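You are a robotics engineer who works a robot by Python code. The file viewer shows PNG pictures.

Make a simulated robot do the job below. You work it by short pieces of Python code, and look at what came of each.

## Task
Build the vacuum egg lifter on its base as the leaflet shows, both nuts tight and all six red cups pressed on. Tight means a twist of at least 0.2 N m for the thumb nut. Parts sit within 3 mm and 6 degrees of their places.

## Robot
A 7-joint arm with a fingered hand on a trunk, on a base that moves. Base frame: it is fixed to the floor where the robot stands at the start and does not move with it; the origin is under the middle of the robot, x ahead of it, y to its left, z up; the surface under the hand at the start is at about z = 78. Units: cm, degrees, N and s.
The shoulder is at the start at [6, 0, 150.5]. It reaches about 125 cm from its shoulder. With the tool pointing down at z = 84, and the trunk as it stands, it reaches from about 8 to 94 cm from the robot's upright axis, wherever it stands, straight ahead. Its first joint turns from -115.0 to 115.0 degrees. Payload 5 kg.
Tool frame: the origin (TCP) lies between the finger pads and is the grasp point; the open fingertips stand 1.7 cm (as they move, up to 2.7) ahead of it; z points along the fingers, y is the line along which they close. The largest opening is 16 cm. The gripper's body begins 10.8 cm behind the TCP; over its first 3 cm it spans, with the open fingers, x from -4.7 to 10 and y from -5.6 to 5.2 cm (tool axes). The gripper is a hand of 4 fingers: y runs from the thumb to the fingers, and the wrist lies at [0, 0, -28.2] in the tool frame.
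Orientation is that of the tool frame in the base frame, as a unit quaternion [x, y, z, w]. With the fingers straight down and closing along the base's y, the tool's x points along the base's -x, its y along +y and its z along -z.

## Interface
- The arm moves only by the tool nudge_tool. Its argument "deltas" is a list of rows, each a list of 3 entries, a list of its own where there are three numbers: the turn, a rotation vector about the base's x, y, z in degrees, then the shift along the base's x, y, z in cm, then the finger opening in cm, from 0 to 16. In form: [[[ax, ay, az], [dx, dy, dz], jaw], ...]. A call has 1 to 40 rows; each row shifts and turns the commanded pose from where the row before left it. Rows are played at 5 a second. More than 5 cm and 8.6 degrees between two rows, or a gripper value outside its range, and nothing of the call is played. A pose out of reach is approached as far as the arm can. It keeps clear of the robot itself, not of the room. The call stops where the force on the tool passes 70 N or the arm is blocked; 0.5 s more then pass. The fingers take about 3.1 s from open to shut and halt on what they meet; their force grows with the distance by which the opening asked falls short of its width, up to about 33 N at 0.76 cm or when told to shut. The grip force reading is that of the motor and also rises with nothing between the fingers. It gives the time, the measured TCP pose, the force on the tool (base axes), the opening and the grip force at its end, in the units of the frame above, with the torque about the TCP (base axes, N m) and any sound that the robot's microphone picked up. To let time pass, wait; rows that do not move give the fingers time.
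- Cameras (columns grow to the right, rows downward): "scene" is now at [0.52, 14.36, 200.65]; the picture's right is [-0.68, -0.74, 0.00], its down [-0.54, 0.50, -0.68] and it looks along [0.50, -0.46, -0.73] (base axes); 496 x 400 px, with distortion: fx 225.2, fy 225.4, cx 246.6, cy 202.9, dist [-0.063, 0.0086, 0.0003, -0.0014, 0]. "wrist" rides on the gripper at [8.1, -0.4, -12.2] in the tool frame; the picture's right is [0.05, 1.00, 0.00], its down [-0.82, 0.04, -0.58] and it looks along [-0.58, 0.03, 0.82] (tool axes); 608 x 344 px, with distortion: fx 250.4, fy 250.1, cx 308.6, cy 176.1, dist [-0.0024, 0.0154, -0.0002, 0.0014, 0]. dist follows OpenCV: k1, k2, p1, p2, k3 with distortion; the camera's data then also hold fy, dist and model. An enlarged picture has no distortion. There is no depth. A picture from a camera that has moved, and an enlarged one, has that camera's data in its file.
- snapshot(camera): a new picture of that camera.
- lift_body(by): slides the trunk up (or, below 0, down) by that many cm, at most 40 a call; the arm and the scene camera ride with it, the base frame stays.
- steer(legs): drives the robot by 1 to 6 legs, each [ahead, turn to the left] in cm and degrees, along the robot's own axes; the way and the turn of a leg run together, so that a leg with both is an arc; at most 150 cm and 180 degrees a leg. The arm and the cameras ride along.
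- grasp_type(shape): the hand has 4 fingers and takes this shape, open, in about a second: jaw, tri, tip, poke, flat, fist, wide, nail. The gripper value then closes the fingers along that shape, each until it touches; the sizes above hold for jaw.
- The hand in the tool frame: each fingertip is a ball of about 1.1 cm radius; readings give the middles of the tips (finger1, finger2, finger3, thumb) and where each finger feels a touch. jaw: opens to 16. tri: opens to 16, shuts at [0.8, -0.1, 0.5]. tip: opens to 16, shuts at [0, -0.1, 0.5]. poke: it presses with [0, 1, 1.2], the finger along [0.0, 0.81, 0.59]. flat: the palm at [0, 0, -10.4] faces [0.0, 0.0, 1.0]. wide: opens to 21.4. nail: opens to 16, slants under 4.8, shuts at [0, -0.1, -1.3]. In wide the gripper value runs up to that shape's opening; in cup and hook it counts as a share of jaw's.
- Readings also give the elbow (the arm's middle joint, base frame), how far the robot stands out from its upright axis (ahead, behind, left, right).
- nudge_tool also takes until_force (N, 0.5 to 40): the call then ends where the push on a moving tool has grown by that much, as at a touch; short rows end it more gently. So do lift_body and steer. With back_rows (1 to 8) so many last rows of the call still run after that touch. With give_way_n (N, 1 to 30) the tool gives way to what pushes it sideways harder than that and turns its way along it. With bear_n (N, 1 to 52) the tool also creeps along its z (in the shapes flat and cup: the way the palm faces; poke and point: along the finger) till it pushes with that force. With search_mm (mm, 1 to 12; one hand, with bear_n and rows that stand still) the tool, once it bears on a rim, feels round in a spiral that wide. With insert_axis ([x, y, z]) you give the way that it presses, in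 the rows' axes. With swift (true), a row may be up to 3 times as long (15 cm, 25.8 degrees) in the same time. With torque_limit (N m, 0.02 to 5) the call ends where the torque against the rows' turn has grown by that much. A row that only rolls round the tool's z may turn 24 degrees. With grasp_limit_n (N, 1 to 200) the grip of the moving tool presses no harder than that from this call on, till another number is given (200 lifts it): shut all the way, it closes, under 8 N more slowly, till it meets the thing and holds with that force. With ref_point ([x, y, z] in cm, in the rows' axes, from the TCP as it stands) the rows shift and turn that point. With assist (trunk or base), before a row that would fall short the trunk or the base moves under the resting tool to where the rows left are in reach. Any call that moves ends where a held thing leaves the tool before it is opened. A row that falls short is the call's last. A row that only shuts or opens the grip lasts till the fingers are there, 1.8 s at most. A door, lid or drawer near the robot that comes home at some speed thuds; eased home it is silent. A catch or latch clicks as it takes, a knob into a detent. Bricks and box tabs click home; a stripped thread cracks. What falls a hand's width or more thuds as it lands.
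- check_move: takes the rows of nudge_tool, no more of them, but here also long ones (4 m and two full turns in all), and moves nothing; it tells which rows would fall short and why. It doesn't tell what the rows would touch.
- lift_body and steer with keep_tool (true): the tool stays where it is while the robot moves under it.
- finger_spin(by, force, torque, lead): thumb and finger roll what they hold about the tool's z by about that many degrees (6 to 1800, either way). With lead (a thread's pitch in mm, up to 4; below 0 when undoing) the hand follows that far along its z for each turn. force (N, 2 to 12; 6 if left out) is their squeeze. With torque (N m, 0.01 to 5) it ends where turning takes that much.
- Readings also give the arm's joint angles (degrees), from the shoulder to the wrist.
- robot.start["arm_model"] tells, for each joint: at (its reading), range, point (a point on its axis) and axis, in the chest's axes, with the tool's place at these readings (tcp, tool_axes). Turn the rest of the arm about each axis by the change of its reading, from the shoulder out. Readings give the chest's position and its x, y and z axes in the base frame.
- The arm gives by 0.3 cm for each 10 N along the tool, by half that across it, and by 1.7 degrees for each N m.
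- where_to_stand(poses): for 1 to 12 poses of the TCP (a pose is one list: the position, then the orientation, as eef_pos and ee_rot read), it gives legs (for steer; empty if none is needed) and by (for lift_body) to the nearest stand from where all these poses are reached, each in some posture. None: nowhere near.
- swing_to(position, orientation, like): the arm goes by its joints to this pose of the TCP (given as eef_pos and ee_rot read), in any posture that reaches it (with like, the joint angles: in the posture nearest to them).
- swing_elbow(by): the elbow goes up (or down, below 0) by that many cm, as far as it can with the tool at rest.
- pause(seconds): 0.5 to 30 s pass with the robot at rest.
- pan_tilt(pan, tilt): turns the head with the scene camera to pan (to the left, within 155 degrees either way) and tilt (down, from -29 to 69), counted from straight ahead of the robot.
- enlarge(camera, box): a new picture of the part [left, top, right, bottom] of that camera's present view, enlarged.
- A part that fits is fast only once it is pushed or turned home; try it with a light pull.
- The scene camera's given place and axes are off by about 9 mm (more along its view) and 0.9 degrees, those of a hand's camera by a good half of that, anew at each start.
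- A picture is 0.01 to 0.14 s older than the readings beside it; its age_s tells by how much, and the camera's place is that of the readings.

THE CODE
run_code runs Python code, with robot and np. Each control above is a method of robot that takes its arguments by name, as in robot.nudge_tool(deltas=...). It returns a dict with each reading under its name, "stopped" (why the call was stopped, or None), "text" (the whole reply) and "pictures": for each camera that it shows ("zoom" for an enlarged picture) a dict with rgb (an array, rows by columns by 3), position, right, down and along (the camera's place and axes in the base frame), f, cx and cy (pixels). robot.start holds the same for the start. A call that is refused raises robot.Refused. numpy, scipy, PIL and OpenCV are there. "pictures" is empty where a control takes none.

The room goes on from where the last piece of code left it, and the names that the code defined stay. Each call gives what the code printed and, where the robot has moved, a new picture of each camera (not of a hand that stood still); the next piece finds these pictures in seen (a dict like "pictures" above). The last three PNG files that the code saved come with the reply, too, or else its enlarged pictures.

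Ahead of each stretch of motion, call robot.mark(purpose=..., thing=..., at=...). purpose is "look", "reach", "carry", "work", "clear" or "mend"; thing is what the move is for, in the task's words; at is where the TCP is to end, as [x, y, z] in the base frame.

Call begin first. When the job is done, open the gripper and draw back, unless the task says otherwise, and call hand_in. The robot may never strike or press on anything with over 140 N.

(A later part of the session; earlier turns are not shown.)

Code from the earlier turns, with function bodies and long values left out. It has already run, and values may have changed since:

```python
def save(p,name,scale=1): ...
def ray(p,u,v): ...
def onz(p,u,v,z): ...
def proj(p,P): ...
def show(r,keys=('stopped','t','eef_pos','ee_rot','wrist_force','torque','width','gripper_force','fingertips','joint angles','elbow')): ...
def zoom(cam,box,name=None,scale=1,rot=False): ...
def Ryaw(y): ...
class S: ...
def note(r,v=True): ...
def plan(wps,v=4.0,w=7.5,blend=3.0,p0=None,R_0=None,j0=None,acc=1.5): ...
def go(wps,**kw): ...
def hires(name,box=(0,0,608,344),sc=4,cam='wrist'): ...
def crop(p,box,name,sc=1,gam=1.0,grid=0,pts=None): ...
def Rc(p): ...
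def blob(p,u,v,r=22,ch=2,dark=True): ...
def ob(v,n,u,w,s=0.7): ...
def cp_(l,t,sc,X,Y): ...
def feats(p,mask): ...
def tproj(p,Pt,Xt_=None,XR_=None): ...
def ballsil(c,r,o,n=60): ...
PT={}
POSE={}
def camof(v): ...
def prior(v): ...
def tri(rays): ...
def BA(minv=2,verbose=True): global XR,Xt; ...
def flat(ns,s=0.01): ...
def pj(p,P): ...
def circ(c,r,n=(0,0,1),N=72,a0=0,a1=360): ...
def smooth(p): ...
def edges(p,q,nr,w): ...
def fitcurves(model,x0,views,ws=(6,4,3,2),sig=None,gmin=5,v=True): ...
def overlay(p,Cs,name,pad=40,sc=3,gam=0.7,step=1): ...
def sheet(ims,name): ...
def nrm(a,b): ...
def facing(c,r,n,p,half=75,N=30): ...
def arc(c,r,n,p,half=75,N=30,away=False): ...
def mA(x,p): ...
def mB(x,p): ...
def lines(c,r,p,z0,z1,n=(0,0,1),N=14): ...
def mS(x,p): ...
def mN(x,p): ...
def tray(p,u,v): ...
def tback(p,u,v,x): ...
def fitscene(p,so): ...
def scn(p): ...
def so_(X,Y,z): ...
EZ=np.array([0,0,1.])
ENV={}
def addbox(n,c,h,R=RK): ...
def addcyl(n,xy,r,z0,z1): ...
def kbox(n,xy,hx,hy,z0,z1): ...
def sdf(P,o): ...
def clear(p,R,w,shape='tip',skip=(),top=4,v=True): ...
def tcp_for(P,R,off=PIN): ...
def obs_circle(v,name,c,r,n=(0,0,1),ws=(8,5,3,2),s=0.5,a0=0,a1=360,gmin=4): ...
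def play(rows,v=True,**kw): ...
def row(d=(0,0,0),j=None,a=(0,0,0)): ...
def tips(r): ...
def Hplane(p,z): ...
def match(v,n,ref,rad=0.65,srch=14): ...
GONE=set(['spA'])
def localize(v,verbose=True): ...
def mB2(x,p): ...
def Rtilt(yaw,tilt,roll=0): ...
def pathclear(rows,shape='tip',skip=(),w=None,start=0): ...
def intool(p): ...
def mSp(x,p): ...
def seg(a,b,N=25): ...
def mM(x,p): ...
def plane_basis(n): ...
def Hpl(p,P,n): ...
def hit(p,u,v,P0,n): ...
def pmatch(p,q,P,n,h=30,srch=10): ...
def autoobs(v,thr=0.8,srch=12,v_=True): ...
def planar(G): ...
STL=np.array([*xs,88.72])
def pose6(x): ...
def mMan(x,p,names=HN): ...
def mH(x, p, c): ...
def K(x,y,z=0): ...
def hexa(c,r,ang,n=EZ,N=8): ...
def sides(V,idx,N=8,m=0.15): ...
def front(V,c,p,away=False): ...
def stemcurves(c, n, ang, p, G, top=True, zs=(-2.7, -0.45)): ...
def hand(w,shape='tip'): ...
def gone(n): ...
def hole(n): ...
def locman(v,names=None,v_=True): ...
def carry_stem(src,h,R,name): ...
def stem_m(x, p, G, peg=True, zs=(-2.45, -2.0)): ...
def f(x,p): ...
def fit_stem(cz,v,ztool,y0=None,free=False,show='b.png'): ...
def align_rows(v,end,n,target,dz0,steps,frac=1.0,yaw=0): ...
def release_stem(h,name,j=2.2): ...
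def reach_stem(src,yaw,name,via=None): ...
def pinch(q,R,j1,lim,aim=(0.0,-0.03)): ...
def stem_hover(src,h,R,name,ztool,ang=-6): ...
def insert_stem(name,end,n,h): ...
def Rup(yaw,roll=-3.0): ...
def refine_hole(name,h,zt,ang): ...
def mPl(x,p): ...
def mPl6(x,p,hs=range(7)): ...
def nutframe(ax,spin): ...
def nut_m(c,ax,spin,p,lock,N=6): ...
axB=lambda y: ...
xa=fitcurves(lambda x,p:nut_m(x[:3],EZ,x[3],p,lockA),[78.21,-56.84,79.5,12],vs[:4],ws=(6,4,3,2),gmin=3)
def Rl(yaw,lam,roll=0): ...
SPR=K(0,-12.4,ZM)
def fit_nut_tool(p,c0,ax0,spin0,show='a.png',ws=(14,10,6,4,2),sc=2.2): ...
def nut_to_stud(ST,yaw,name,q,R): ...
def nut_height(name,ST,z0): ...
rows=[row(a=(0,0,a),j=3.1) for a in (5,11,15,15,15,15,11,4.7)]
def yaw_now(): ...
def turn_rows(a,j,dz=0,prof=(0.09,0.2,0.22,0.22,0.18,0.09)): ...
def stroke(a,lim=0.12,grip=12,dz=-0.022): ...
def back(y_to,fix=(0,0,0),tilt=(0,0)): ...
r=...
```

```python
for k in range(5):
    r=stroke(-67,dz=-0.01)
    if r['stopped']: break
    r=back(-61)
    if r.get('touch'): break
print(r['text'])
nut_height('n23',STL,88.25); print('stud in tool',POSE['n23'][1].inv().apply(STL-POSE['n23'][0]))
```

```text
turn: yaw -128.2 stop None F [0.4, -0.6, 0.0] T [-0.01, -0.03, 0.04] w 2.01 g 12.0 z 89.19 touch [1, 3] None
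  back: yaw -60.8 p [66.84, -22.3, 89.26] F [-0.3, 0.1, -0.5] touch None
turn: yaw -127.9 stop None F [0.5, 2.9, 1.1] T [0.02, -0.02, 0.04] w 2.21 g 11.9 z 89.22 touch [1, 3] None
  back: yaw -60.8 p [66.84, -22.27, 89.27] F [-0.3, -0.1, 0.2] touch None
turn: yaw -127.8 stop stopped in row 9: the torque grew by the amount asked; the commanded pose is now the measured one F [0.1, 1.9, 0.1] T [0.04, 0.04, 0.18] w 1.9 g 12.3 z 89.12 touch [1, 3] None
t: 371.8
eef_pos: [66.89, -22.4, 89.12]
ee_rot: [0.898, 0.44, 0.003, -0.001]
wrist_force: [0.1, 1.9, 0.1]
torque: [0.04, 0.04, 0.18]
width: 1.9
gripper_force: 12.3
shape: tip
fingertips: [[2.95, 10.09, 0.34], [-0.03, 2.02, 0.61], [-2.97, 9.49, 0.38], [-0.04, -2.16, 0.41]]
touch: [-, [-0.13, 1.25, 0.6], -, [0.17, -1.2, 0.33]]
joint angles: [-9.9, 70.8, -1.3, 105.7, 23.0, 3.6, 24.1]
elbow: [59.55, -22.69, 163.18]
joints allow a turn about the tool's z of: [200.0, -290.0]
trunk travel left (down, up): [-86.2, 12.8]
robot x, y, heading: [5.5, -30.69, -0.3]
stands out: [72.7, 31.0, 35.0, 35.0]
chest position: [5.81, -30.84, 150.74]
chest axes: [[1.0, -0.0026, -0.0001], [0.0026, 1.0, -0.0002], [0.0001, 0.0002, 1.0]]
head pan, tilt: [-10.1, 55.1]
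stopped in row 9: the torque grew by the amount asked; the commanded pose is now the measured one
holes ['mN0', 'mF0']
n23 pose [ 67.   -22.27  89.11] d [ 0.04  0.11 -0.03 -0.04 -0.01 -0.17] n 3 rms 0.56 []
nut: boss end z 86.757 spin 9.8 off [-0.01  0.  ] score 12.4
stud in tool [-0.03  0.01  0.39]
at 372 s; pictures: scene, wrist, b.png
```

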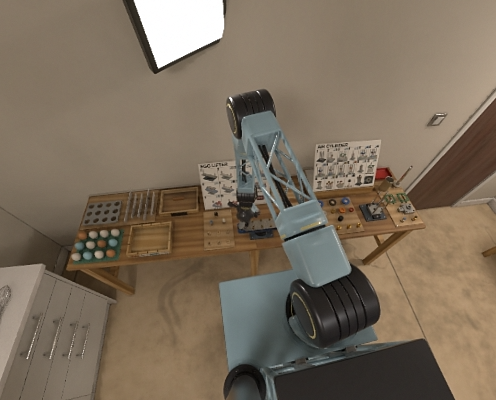

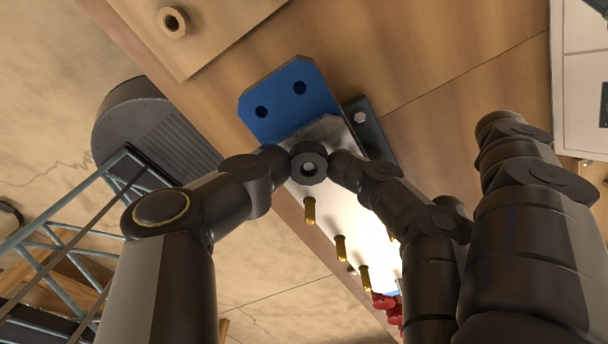

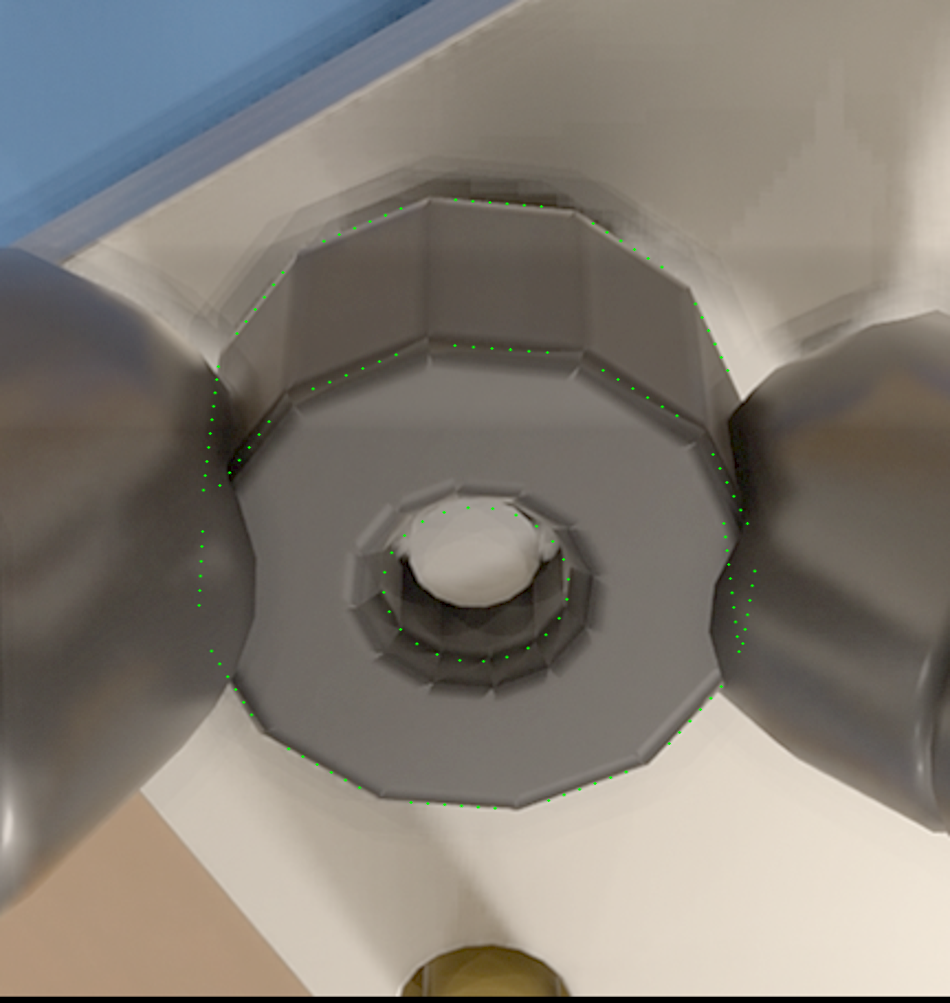

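```python
r=back(-80)
def tighten(lim=0.33,n=20,step=2.0,grip=28):
    r=play([row(j=0)],v=False,grasp_limit_n=grip); print('gripped',r['gripper_force'],r['torque'],r['wrist_force'],r.get('touch'))
    r=play([row(j=0,a=(0,0,-step))]*n,v=False,torque_limit=lim); print(r['text']); print('yaw',yaw_now()); return r
r=tighten()
```

```text
back: yaw -80.2 p [66.92, -22.44, 89.12] F [-0.1, 0.1, -0.4] touch None
gripped 28.1 [0.01, -0.06, 0.07] [0.4, 0.1, 0.8] [None, [-0.03, 1.23, 0.64], None, [0.03, -1.18, 0.37]]
t: 381.2
eef_pos: [66.84, -22.39, 89.09]
ee_rot: [0.865, 0.502, 0.003, -0.002]
wrist_force: [-0.3, 0.2, 0.3]
torque: [-0.04, -0.07, 0.24]
width: 1.92
gripper_force: 28.6
shape: tip
fingertips: [[3.01, 9.48, 0.59], [-0.02, 1.85, 0.54], [-3.04, 9.76, 0.41], [-0.04, -2.09, 0.3]]
touch: [-, [-0.12, 1.2, 0.62], -, [0.08, -1.17, 0.26]]
joint angles: [-9.4, 70.8, -0.8, 105.8, 18.9, 3.4, 19.8]
elbow: [59.46, -23.04, 163.19]
joints allow a turn about the tool's z of: [200.0, -280.0]
trunk travel left (down, up): [-86.2, 12.8]
robot x, y, heading: [5.5, -30.69, -0.3]
stands out: [72.5, 31.0, 35.0, 35.0]
chest position: [5.83, -30.85, 150.74]
chest axes: [[1.0, -0.0025, -0.0003], [0.0025, 1.0, -0.0001], [0.0003, 0.0001, 1.0]]
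head pan, tilt: [-10.1, 55.1]
yaw -119.74270718281687
at 381 s; pictures: scene, wrist
```

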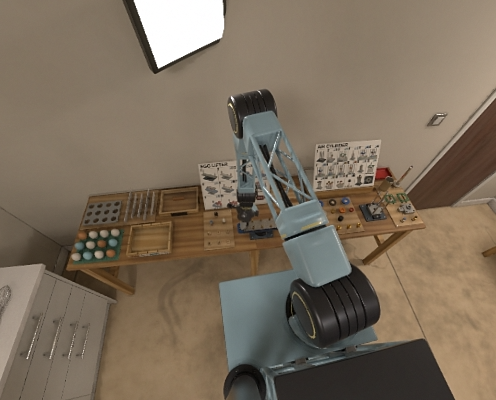

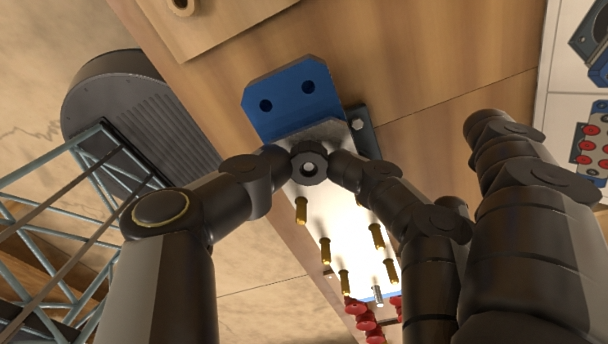

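```python
import inspect
print(S.cp, S.jaw, yaw_now())
```

```text
[ 67.   -22.27  89.11] 0.0 -119.74270718281687
at 381 s; pictures: none, as the robot has not moved
```

```python
nut_height('n24',STL,88.3)
```

```text
holes ['mN0', 'mF0']
n24 pose [ 66.99 -22.29  89.04] d [ 0.01  0.07 -0.06 -0.19  0.03 -0.1 ] n 7 rms 0.51 []
nut: boss end z 86.746 spin 2.1 off [ 0. -0.] score 11.8
at 381 s; pictures: b.png
```

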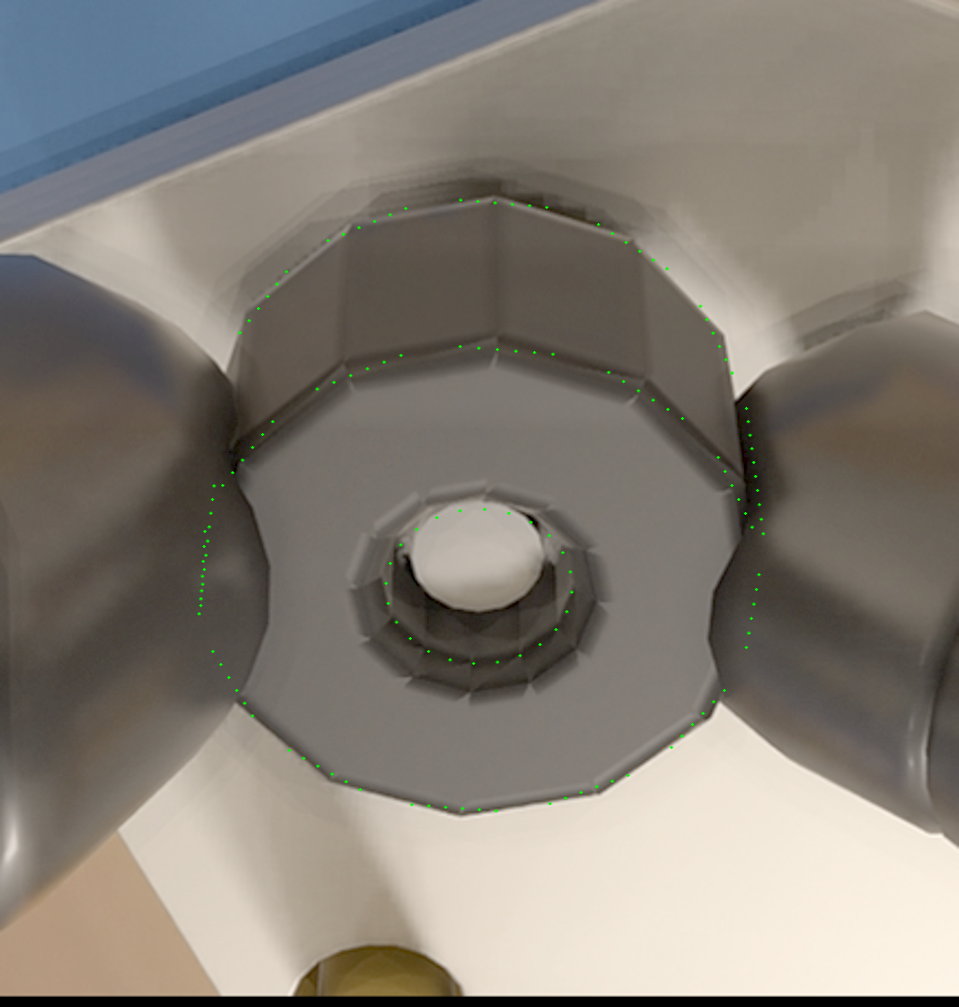

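```python
robot.mark(purpose='work',thing='thumb nut',at=[66.98,-22.3,89.1])
r=back(-65)
print(r['torque'])
r=tighten(lim=0.33,n=18,step=3.0,grip=33)
nut_height('n25',STL,88.25)
```

```text
back: yaw -65.4 p [66.94, -22.56, 89.13] F [0.3, -0.4, -0.3] touch None
[-0.05, -0.02, -0.02]
gripped 32.9 [0.03, -0.1, -0.03] [-0.9, -0.1, 0.4] [None, [-0.01, 1.3, 0.6], None, [-0.06, -1.07, 0.24]]
t: 390.1
eef_pos: [66.9, -22.37, 89.09]
ee_rot: [0.775, 0.632, 0.003, 0.0]
wrist_force: [-1.4, -1.5, 0.6]
torque: [0.01, -0.09, 0.21]
width: 1.92
gripper_force: 32.4
shape: tip
fingertips: [[3.05, 9.92, 0.33], [-0.05, 2.01, 0.59], [-2.96, 9.61, 0.45], [-0.03, -2.05, 0.3]]
touch: [-, [0.01, 1.25, 0.54], -, [0.12, -1.11, 0.26]]
joint angles: [-9.0, 70.9, -0.4, 105.8, 10.0, 3.1, 10.4]
elbow: [59.88, -23.4, 162.9]
joints allow a turn about the tool's z of: [220.0, -260.0]
trunk travel left (down, up): [-86.2, 12.8]
robot x, y, heading: [5.5, -30.69, -0.3]
stands out: [72.9, 31.0, 35.0, 35.0]
chest position: [5.8, -30.83, 150.74]
chest axes: [[1.0, -0.0026, 0.0], [0.0026, 1.0, -0.0002], [0.0, 0.0002, 1.0]]
head pan, tilt: [-10.1, 55.1]
stopped in row 14: the torque grew by the amount asked; the commanded pose is now the measured one
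yaw -101.60712748592931
holes ['mN0', 'mF0']
n25 pose [ 66.94 -22.33  88.95] d [ 0.02  0.06 -0.12 -0.12 -0.05 -0.09] n 9 rms 0.61 []
nut: boss end z 86.77 spin 15.3 off [ 0.02 -0.  ] score 11.7
at 390 s; pictures: scene, wrist, b.png
```

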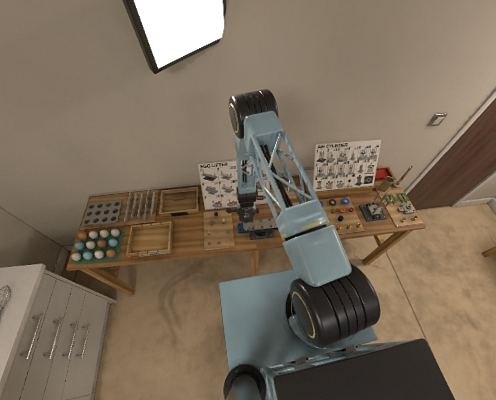

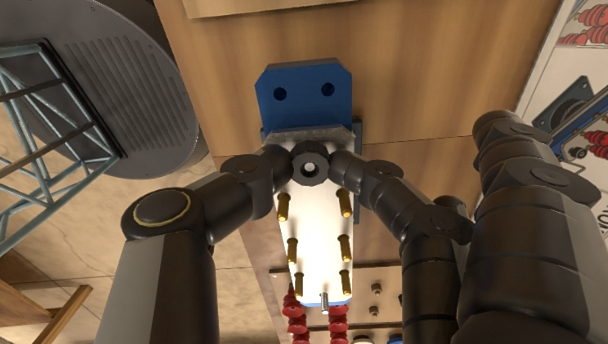

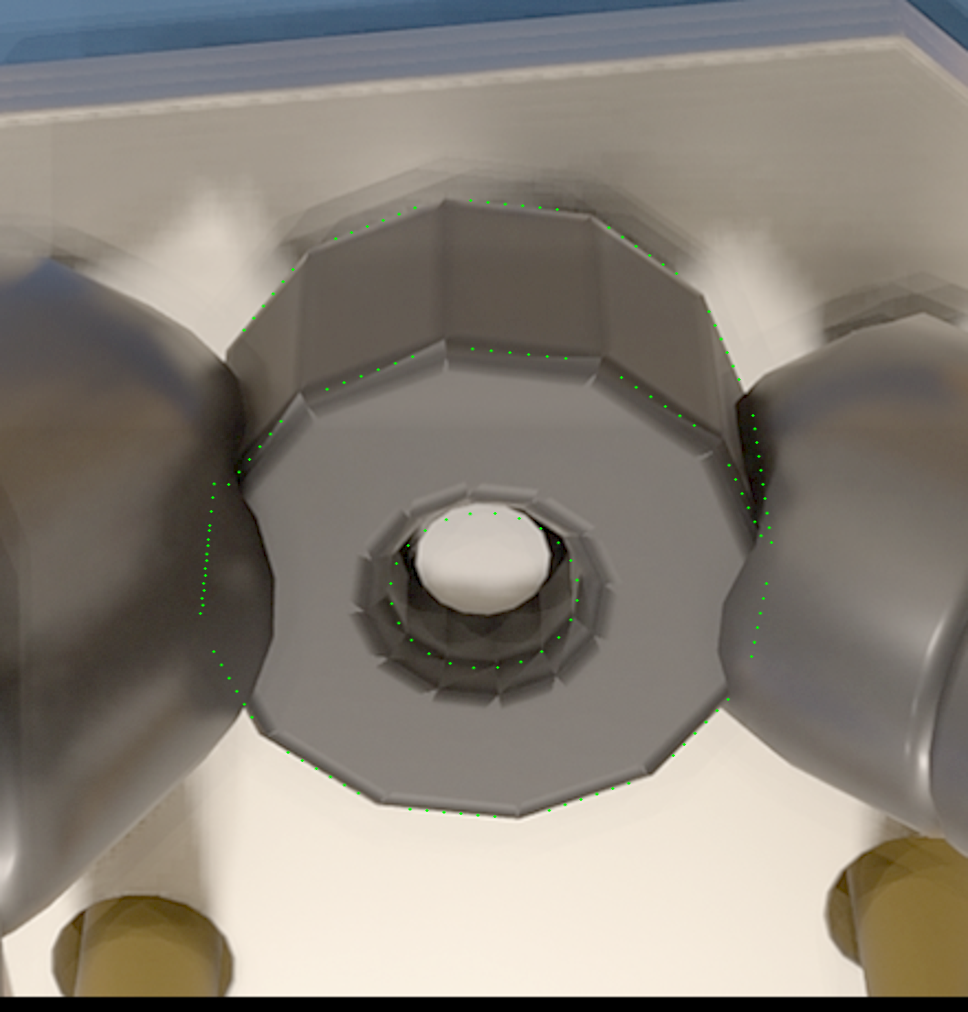

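```python
print(xa); print(SPR, S.cp, yaw_now())
for k,o in ENV.items(): print(k, o if len(str(o))<160 else str(o)[:160])
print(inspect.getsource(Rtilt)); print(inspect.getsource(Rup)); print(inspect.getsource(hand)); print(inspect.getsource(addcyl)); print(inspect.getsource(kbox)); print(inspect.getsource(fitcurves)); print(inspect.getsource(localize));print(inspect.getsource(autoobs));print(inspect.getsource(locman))
print(GONE, list(PT.keys()))
```

```text
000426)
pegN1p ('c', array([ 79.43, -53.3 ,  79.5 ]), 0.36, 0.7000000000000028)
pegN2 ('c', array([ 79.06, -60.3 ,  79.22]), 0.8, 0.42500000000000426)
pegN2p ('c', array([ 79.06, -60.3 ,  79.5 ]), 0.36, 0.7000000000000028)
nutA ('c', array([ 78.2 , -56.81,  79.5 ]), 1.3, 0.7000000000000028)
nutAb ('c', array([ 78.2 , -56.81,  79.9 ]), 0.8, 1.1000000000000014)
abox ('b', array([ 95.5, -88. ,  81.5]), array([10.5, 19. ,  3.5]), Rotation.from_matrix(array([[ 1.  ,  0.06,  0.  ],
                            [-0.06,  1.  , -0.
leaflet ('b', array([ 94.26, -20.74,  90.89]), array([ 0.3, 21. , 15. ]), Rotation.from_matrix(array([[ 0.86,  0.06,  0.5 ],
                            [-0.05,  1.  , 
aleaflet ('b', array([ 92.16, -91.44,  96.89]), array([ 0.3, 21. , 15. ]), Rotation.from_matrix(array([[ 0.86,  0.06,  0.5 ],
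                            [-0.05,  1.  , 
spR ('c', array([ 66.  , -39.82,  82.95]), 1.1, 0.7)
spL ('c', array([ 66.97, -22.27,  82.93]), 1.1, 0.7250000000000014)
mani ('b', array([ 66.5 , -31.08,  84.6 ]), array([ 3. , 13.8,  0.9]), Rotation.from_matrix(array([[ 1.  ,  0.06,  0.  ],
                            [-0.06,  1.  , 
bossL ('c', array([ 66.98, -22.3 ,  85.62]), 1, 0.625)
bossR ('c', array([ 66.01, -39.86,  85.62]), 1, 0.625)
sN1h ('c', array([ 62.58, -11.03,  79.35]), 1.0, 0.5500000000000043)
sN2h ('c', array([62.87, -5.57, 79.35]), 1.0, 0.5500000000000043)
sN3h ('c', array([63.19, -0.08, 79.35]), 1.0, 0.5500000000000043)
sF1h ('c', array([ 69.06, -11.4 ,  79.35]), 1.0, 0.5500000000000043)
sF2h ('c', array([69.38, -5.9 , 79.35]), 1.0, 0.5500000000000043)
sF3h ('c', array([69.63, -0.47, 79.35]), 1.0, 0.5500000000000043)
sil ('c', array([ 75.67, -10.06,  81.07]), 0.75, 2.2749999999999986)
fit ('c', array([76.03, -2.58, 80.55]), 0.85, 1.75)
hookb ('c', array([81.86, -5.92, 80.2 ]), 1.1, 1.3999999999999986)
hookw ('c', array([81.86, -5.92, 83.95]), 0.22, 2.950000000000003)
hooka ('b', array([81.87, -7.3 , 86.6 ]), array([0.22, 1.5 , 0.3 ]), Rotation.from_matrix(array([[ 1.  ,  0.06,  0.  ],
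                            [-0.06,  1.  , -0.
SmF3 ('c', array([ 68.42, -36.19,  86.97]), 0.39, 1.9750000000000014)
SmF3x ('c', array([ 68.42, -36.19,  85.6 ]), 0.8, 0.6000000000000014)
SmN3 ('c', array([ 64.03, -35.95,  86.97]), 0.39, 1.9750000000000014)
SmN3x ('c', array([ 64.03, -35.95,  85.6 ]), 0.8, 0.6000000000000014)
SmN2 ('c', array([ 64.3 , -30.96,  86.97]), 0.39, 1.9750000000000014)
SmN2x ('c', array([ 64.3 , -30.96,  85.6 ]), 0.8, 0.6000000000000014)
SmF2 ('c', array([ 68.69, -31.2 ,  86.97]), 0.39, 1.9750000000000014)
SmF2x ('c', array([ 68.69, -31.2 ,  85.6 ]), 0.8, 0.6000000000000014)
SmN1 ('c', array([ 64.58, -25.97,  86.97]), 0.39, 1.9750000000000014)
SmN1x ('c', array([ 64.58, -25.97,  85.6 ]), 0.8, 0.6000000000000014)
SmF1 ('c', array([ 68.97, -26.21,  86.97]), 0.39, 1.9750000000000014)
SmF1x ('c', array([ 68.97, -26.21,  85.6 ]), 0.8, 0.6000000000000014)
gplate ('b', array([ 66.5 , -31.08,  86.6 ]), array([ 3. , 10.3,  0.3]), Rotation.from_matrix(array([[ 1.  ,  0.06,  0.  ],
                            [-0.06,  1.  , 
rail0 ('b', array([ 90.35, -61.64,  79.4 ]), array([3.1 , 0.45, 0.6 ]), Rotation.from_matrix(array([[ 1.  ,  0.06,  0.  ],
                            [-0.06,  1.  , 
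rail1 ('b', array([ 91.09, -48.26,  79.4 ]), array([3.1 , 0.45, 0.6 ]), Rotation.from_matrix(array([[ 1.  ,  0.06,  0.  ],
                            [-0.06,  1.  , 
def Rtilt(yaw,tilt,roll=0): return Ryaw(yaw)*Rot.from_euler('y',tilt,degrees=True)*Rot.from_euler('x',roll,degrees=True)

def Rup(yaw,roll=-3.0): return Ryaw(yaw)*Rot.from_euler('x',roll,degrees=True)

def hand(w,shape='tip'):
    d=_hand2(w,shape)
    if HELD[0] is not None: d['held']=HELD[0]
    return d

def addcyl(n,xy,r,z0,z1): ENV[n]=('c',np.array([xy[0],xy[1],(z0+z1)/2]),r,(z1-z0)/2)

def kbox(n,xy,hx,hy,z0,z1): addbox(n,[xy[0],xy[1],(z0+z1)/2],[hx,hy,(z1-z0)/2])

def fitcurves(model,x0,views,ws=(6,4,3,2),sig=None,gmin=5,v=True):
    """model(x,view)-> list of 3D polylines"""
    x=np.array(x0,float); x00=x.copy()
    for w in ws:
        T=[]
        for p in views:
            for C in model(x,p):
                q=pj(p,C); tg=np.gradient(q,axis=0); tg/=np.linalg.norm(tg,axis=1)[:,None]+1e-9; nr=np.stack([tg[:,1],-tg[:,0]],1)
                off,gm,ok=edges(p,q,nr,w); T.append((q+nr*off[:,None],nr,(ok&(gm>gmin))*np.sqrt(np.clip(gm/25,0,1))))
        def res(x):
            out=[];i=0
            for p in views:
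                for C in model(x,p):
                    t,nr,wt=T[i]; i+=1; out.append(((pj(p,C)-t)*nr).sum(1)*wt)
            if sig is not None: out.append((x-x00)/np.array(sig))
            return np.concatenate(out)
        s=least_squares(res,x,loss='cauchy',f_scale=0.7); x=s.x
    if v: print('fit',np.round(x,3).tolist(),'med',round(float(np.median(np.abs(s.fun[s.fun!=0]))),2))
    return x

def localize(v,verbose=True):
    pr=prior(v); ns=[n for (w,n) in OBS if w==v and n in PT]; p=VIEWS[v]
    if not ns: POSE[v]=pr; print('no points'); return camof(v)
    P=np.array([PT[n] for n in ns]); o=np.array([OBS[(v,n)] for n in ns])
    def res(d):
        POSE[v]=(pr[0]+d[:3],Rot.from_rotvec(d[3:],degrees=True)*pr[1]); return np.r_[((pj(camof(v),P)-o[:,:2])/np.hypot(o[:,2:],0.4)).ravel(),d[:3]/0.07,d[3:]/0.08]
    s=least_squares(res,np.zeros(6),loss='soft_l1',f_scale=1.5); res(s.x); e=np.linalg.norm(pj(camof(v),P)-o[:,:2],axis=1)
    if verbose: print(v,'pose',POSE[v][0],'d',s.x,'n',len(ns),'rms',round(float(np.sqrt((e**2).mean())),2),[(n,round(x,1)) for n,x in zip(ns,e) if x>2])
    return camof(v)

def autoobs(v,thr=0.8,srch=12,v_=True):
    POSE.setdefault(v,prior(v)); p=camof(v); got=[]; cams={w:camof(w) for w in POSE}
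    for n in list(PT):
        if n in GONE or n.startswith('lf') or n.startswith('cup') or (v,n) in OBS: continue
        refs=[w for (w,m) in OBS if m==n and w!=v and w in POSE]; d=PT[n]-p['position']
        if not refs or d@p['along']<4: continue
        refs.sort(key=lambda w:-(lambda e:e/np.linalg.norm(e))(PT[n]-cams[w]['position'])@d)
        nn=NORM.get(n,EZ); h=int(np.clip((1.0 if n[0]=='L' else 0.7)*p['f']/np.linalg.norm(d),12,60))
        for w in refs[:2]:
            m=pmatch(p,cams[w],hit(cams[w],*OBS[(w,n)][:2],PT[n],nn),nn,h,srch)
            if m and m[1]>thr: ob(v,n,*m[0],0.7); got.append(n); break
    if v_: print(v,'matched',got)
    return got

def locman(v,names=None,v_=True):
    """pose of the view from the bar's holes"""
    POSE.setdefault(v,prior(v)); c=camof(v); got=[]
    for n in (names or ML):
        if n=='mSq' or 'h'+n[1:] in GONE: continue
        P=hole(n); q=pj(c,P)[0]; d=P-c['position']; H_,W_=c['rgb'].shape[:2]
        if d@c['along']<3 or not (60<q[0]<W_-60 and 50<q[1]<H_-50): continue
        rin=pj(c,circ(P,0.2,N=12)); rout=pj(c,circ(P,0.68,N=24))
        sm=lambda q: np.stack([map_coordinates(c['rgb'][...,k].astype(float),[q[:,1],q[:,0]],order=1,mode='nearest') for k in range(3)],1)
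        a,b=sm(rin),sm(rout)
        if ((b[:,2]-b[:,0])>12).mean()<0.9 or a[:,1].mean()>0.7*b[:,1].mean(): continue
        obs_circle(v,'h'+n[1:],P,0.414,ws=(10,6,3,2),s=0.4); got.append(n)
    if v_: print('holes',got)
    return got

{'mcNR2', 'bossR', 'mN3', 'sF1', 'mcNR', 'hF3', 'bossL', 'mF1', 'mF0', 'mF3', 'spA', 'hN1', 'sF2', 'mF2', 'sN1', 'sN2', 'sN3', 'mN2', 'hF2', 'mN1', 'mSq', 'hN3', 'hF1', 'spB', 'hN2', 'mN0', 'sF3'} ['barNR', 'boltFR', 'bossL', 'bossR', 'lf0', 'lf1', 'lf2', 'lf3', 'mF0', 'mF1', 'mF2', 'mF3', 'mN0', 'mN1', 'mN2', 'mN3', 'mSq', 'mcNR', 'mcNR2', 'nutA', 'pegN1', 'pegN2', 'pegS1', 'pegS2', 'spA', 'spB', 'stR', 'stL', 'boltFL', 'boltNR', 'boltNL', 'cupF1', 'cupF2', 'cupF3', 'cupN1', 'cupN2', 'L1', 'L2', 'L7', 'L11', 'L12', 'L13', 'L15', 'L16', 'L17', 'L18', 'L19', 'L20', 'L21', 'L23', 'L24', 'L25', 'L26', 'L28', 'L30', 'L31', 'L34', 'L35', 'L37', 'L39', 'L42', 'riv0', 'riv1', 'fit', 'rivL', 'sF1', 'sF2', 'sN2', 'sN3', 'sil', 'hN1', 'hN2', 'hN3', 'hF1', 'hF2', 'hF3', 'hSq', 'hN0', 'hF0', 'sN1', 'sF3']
at 390 s; pictures: none, as the robot has not moved
```

```python
print(xa, SPR, list(ENV.keys())[:30])
addcyl('nutL',STL,1.3,87.7,89.1)
YA=-93.0
for lam in (10,15,20):
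    R=Rl(YA,lam,-3); p=tcp_for([78.25,-56.85,80.33],R)
    print(lam,p); clear(p,R,3.8,'tip',skip=('nutA','nutAb'),top=5); clear(p,R,2.5,'hold',skip=('nutA','nutAb'),top=5)
```

```text
[ 78.25 -56.85  79.52  12.51] [ 65.81 -43.46  85.5 ] ['table', 'wall', 'rboard', 'lboard', 'pboard', 'aboard', 'basep', 'ped', 'bar', 'stL', 'stR', 'cupF3', 'cupF2', 'cupF1', 'cupN1', 'cupN2', 'cupN3', 'pegS1', 'pegS1p', 'pegS2', 'pegS2p', 'pegN1', 'pegN1p', 'pegN2', 'pegN2p', 'nutA', 'nutAb', 'abox', 'leaflet', 'aleaflet']
10 [ 78.33 -56.77  80.83]
[(0.27, 'th', 'rboard'), (0.54, 'f2', 'rboard'), (1.07, 'th', 'table'), (1.34, 'f2', 'table'), (2.08, 'th', 'pegS2')]
[(0.31, 'th', 'rboard'), (0.45, 'f1h', 'pboard'), (0.51, 'f2', 'rboard'), (0.52, 'f3h', 'rail0'), (1.11, 'th', 'table')]
15 [ 78.33 -56.72  80.82]
[(0.27, 'th', 'rboard'), (0.54, 'f2', 'rboard'), (1.07, 'th', 'table'), (1.34, 'f2', 'table'), (2.07, 'f1', 'pboard')]
[(0.19, 'f1h', 'pboard'), (0.31, 'th', 'rboard'), (0.51, 'f2', 'rboard'), (0.78, 'f3h', 'rail0'), (0.99, 'f1h', 'table')]
20 [ 78.33 -56.68  80.8 ]
[(0.28, 'th', 'rboard'), (0.54, 'f2', 'rboard'), (1.08, 'th', 'table'), (1.34, 'f2', 'table'), (1.75, 'f1', 'pboard')]
[(-0.08, 'f1h', 'pboard'), (0.31, 'th', 'rboard'), (0.51, 'f2', 'rboard'), (0.72, 'f1h', 'table'), (1.05, 'f3h', 'rail0')]
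at 390 s; pictures: none, as the robot has not moved
```

```python
YA=-77.5; RA=Rl(YA,15,-3); pA=tcp_for([78.25,-56.85,80.33],RA)
clear(pA,RA,3.8,'tip',skip=('nutA','nutAb'),top=5); clear(pA,RA,2.5,'hold',skip=('nutA','nutAb'),top=5)
hov=pA+RA.apply([0,0,-2.6])
p0=S.cp.copy()
rows1=[row(j=3.25)]
rows2=plan([(p0+[0,0,4.5],None,3.25),(np.r_[hov[:2]+[-1.5,3.5],91.5],RA,4.0),(hov,None,4.0)],v=4,acc=0.9,blend=2.5,j0=3.25)
c=pathclear(rows1+rows2,'tip',skip=('nutL',),start=2)
cm=robot.check_move(deltas=rows1+rows2); print(cm['text'][:400]); print(len(rows2),hov)
```

```text
[(0.27, 'th', 'rboard'), (0.54, 'f2', 'rboard'), (1.07, 'th', 'table'), (1.34, 'f2', 'table'), (1.5, 'th', 'pegS2')]
[(0.19, 'f1h', 'pboard'), (0.31, 'th', 'rboard'), (0.51, 'f2', 'rboard'), (0.99, 'f1h', 'table'), (1.11, 'th', 'table')]
path clearance [(1.44, 2, ('f2', 'stL')), (1.48, 2, ('th', 'stL')), (1.73, 2, ('f2', 'gplate')), (1.76, 2, ('th', 'gplate')), (1.83, 16, ('th', 'nutAb'))]
every row is in reach
fingertips at the last pose, as now bent (base frame): [[86.9, -51.1, 82.8], [79.9, -55.8, 82.9], [88.0, -56.8, 84.3], [75.9, -56.6, 83.0]]
16 [ 78.02 -56.08  83.33]
at 390 s; pictures: scene, wrist
```

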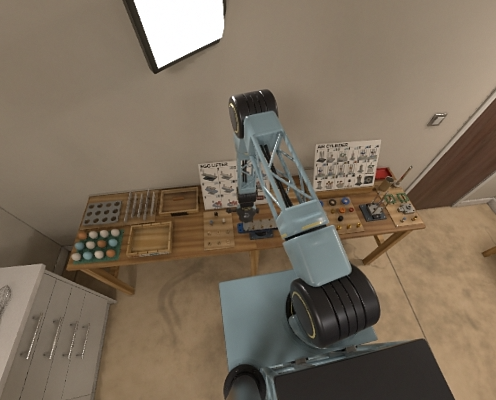

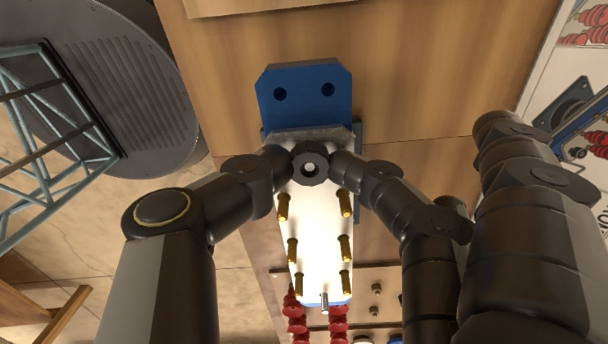

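```python
robot.mark(purpose='clear',thing='thumb nut',at=(p0+[0,0,4.5]).tolist())
r=play(rows1); tips(r)
robot.mark(purpose='reach',thing='second thumb nut',at=pA.tolist())
r=play(rows2); tips(r); print(r['joint angles'])
p=hires('a1'); autoobs('a1'); c=localize('a1')
pz=hires('a1z',(250,90,370,200),6); POSE['a1z']=POSE['a1']; cz=camof('a1z')
lock={}; m=lambda x,p,lock=lock: nut_m(x[:3],EZ,x[3],p,lock)
x=fitcurves(m,xa,[cz],ws=(14,10,6,3,2),gmin=2.5,sig=[10,10,0.005,100])
overlay(cz,m(x,cz),'b.png',sc=2.0,pad=120,gam=0.5)
print('nut in tool',POSE['a1'][1].inv().apply(x[:3]-POSE['a1'][0]))
```

```text
t 391.6 stop None p [ 66.93 -22.36  89.13] cmd [ 66.94 -22.33  88.95] rot err [ 0.21  0.47 -0.16] F [0.0, 0.4, 0.4] T [0.03, 0.05, 0.01] w 3.44 g 0.0
    ['mean force: [-0.59, -0.39, 0.01]', "joints allow a turn about the tool's z of: [220.0, -260.0]"]
tips [0.04, 2.68, 0.49] [0.01, -2.9, 0.4] touch None
t 395.2 stop None p [ 77.92 -56.07  83.31] cmd [ 78.02 -56.08  83.33] rot err [-0.06  0.3  -0.56] F [0.5, 0.4, -0.7] T [0.01, 0.01, 0.02] w 4.07 g 0.0
    ["joints allow a turn about the tool's z of: [250.0, -210.0]"]
tips [-0.01, 3.14, 0.59] [-0.07, -3.14, 0.39] touch None
[7.0, 82.3, -12.1, 83.7, -9.9, 6.4, -10.6]
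a1 matched ['riv1']
a1 pose [ 78.02 -56.12  83.32] d [-0.03 -0.02  0.02 -0.01  0.   -0.01] n 1 rms 0.12 []
fit [78.254, -56.854, 79.521, 12.439] med 0.54
nut in tool [ 0.25 -0.1   3.87]
at 395 s; pictures: scene, wrist, b.png
```

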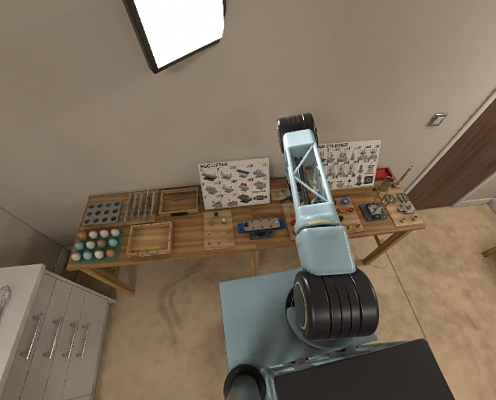

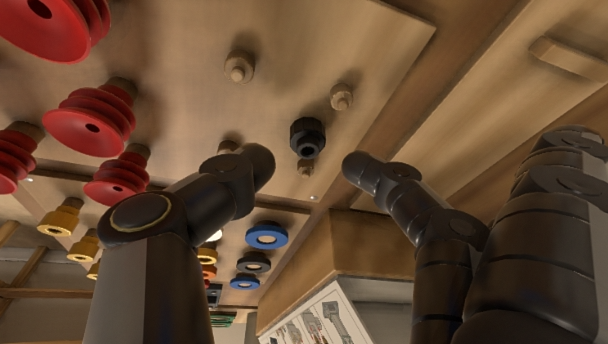

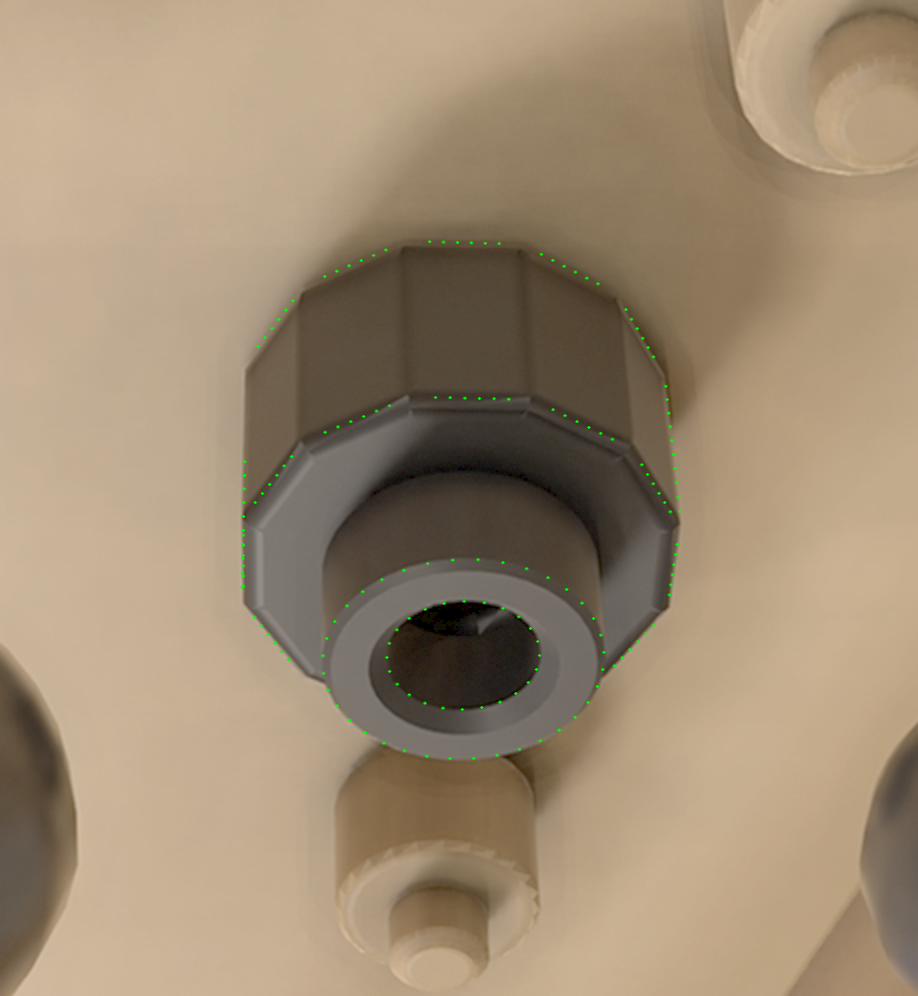

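```python
S.cp=POSE['a1'][0].copy()
pA=tcp_for([x[0],x[1],80.33],RA)
d1=(pA+[0,0,0.6])-S.cp
rows=[row(d1*0.3,j=3.7),row(d1*0.3,j=3.4),row(d1*0.25,j=3.2),row(d1*0.15,j=3.2)]+[row((0,0,-0.15),j=3.2)]*7
r=play(rows,until_force=2.0); tips(r)
pz=hires('a2z',(230,100,390,220),4); POSE['a2z']=prior('a2z'); cz=camof('a2z')
c_,ax_,sp_=fit_nut_tool(pz,S.R.inv().apply(x[:3]-S.p),S.R.inv().apply(EZ),[0,10,20],show='b.png',sc=3)
```

```text
t 397.8 stop stopped in row 10: the force on the tool changed by as much as was asked; the commanded pose now lies on the row's line, as far along as the tool got p [ 78.22 -56.66  80.93] cmd [ 78.22 -56.66  80.93] rot err [-0.13  0.21 -0.55] F [-0.3, -0.4, 0.6] T [-0.01, 0.04, -0.01] w 3.26 g 0.0
    ['touch: [-, -, -, [0.79, -3.25, 1.76]]', "joints allow a turn about the tool's z of: [250.0, -210.0]", "stopped in row 10: the force on the tool changed by as much as was asked; the commanded pose now lies on the row's line, as far along as the tool got"]
tips [0.05, 2.61, 0.65] [-0.02, -2.83, 0.43] touch [None, None, None, [0.79, -3.25, 1.76]]
score 14.7 head centre in tool [ 0.07 -0.13  1.47] axis [-0.3   0.06 -0.95] spin 29.6
at 398 s; pictures: scene, wrist, b.png
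```

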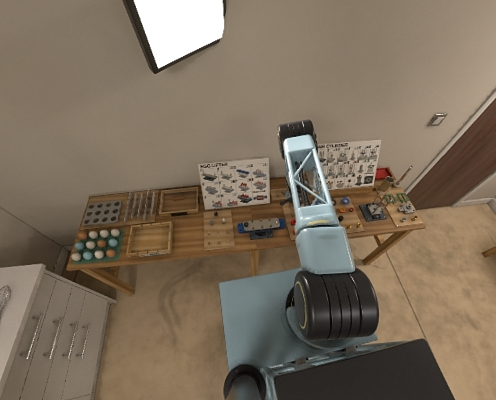

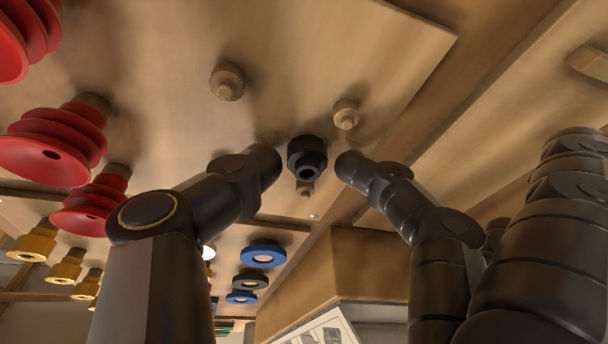

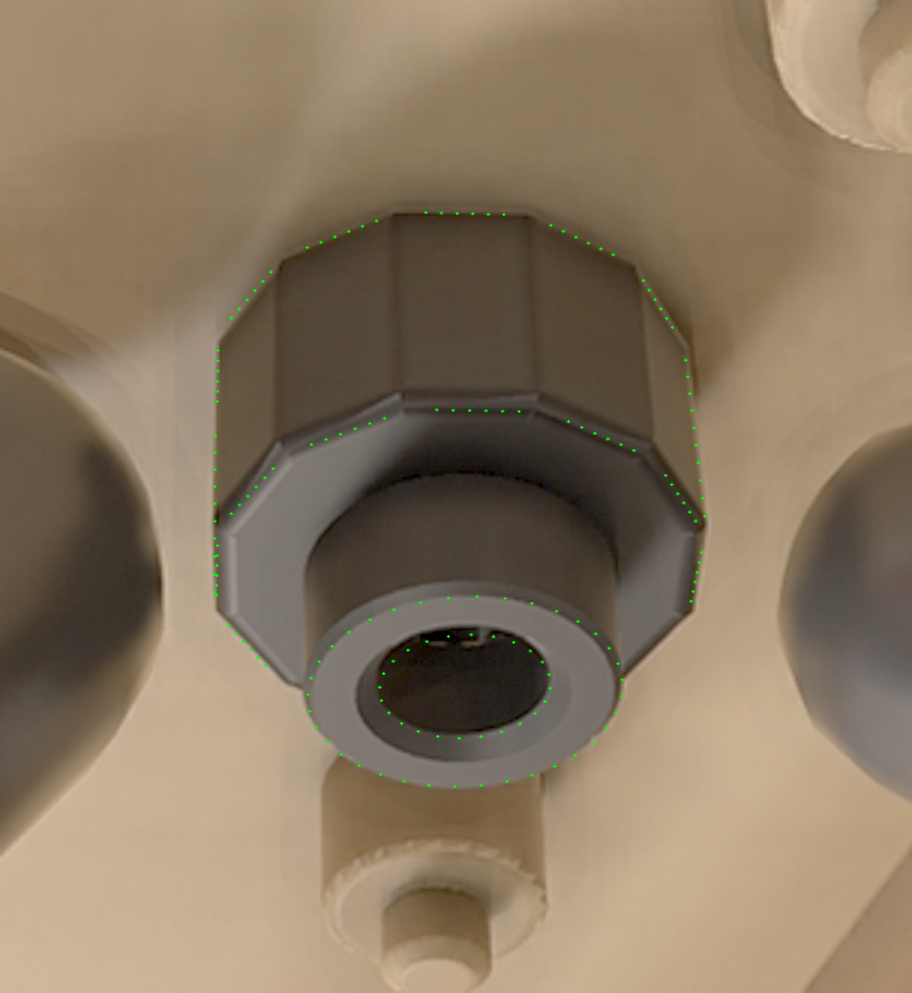

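```python
r=play([row((0,0,-0.05),j=2.9),row(j=0)],grasp_limit_n=7); tips(r)
t=r.get('touch'); print(r['fingertips'])
ok=bool(t and t[1] is not None and t[3] is not None and r['width']>1.6)
if ok:
    GONE.add('nutA')
    robot.mark(purpose='carry',thing='second thumb nut',at=(SPR+[0,0,1.4]).tolist())
    r=play([row((0,0,0.4),j=0),row((0,0,0.7),j=0),row((0,0,0.7),j=0)]); tips(r)
pz=hires('a3z',(230,100,390,220),4); POSE['a3z']=prior('a3z')
c_,ax_,sp_=fit_nut_tool(pz,c_,RA.inv().apply(EZ),[0,10,20],show='b.png',sc=3)
```

```text
t 398.9 stop None p [ 78.21 -56.66  80.95] cmd [ 78.22 -56.66  80.88] rot err [-0.13  0.21 -0.55] F [-0.2, -0.9, 3.0] T [-0.01, 0.0, -0.03] w 2.39 g 7.3
    ['touch: [-, [0.04, 1.15, 0.86], -, [-0.1, -1.37, 0.8]]', "joints allow a turn about the tool's z of: [250.0, -210.0]"]
tips [-0.01, 1.97, 0.5] [0.02, -2.43, 0.36] touch [None, [0.04, 1.15, 0.86], None, [-0.1, -1.37, 0.8]]
[[3.02, 10.67, -0.14], [-0.01, 1.97, 0.5], [-3.07, 10.58, -0.11], [0.02, -2.43, 0.36]]
t 400.1 stop None p [ 78.13 -56.75  82.63] cmd [ 78.22 -56.66  82.68] rot err [-0.13  0.21 -0.55] F [-0.9, 0.5, -0.2] T [0.03, -0.04, 0.04] w 2.15 g 2.8
    ['touch: [-, [-0.07, 1.08, 0.79], -, [-0.08, -1.26, 0.93]]', "joints allow a turn about the tool's z of: [250.0, -210.0]"]
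tips [0.07, 1.82, 0.54] [0.06, -2.29, 0.4] touch [None, [-0.07, 1.08, 0.79], None, [-0.08, -1.26, 0.93]]
score 13.1 head centre in tool [ 0.04 -0.12  1.79] axis [-0.28  0.16 -0.95] spin 32.4
at 400 s; pictures: scene, wrist, b.png
```

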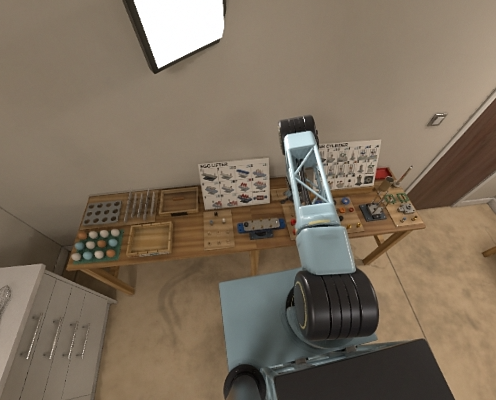

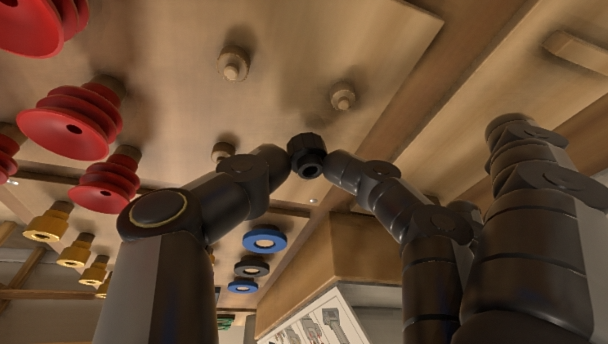

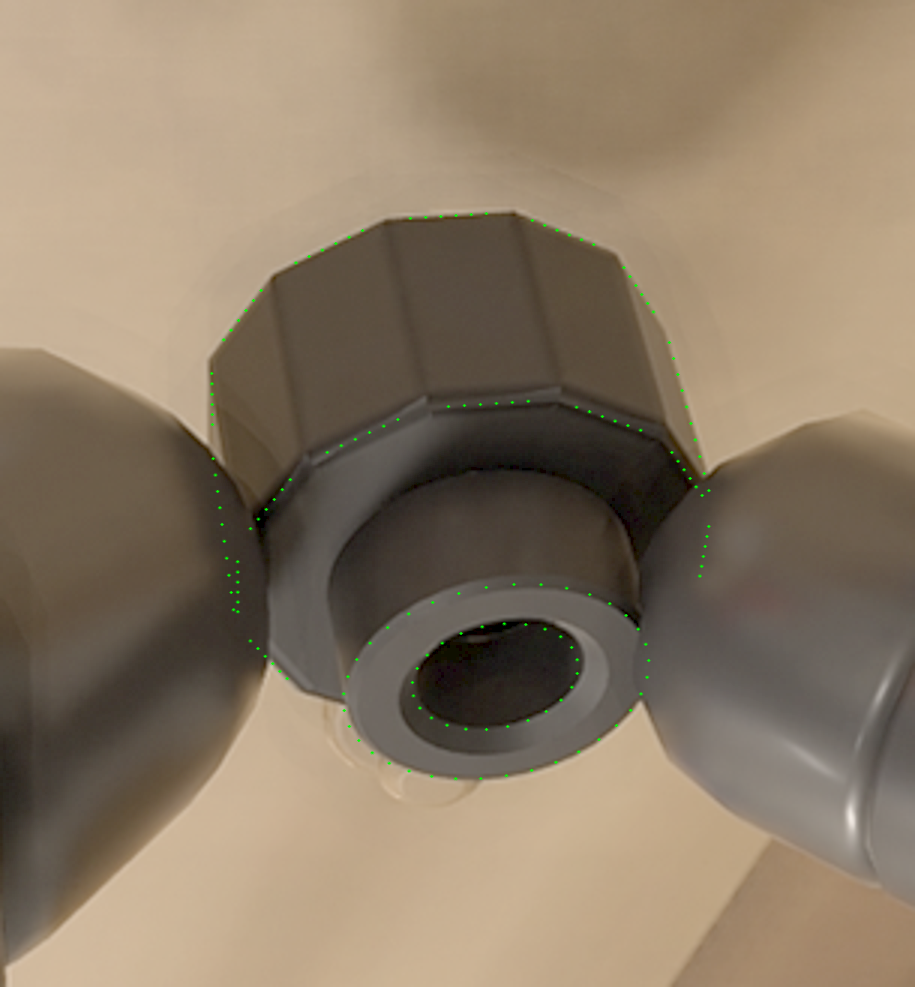

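```python
p=hires('a3'); autoobs('a3'); c=localize('a3')
print(PT['pegN1'],ENV['pegN1'],ENV['pegN1p'])
pz=hires('a3y',(280,50,400,160),6); POSE['a3y']=POSE['a3']; cz=camof('a3y')
def peg_m(x,p):
    c0=np.array([x[0],x[1],0.]); 
    return [circ(c0+[0,0,x[2]],x[3],EZ,30)]+lines(c0+[0,0,x[2]],x[4],p,-0.45,-0.12)+lines(c0+[0,0,x[2]],x[5],p,-1.3,-0.75)
xp=fitcurves(peg_m,[*PT['pegN1'][:2],80.2,0.28,0.36,0.8],[cz,camof('a1')],ws=(10,6,3,2),gmin=1.5)
overlay(cz,peg_m(xp,cz),'a.png',sc=3,pad=80,gam=1.0)
overlay(camof('a1'),peg_m(xp,camof('a1')),'b.png',sc=4,pad=60,gam=1.0)
```

```text
a3 matched ['riv1']
a3 pose [ 78.25 -56.65  82.57] d [ 0.02  0.06 -0.08  0.02  0.    0.01] n 1 rms 0.27 []
[ 79.47 -53.32  80.19] ('c', array([ 79.43, -53.3 ,  79.22]), 0.8, 0.42500000000000426) ('c', array([ 79.43, -53.3 ,  79.5 ]), 0.36, 0.7000000000000028)
code17:11: RuntimeWarning: invalid value encountered in sqrt
  return [np.array(c)+r*(s*np.sqrt(1-k*k)*b-k*d)+np.outer(np.linspace(z0,z1,N),n) for s in (1,-1)]
fit [79.692, -53.714, 79.668, 0.353, 0.354, 0.731] med 0.16
at 400 s; pictures: a.png, b.png
```

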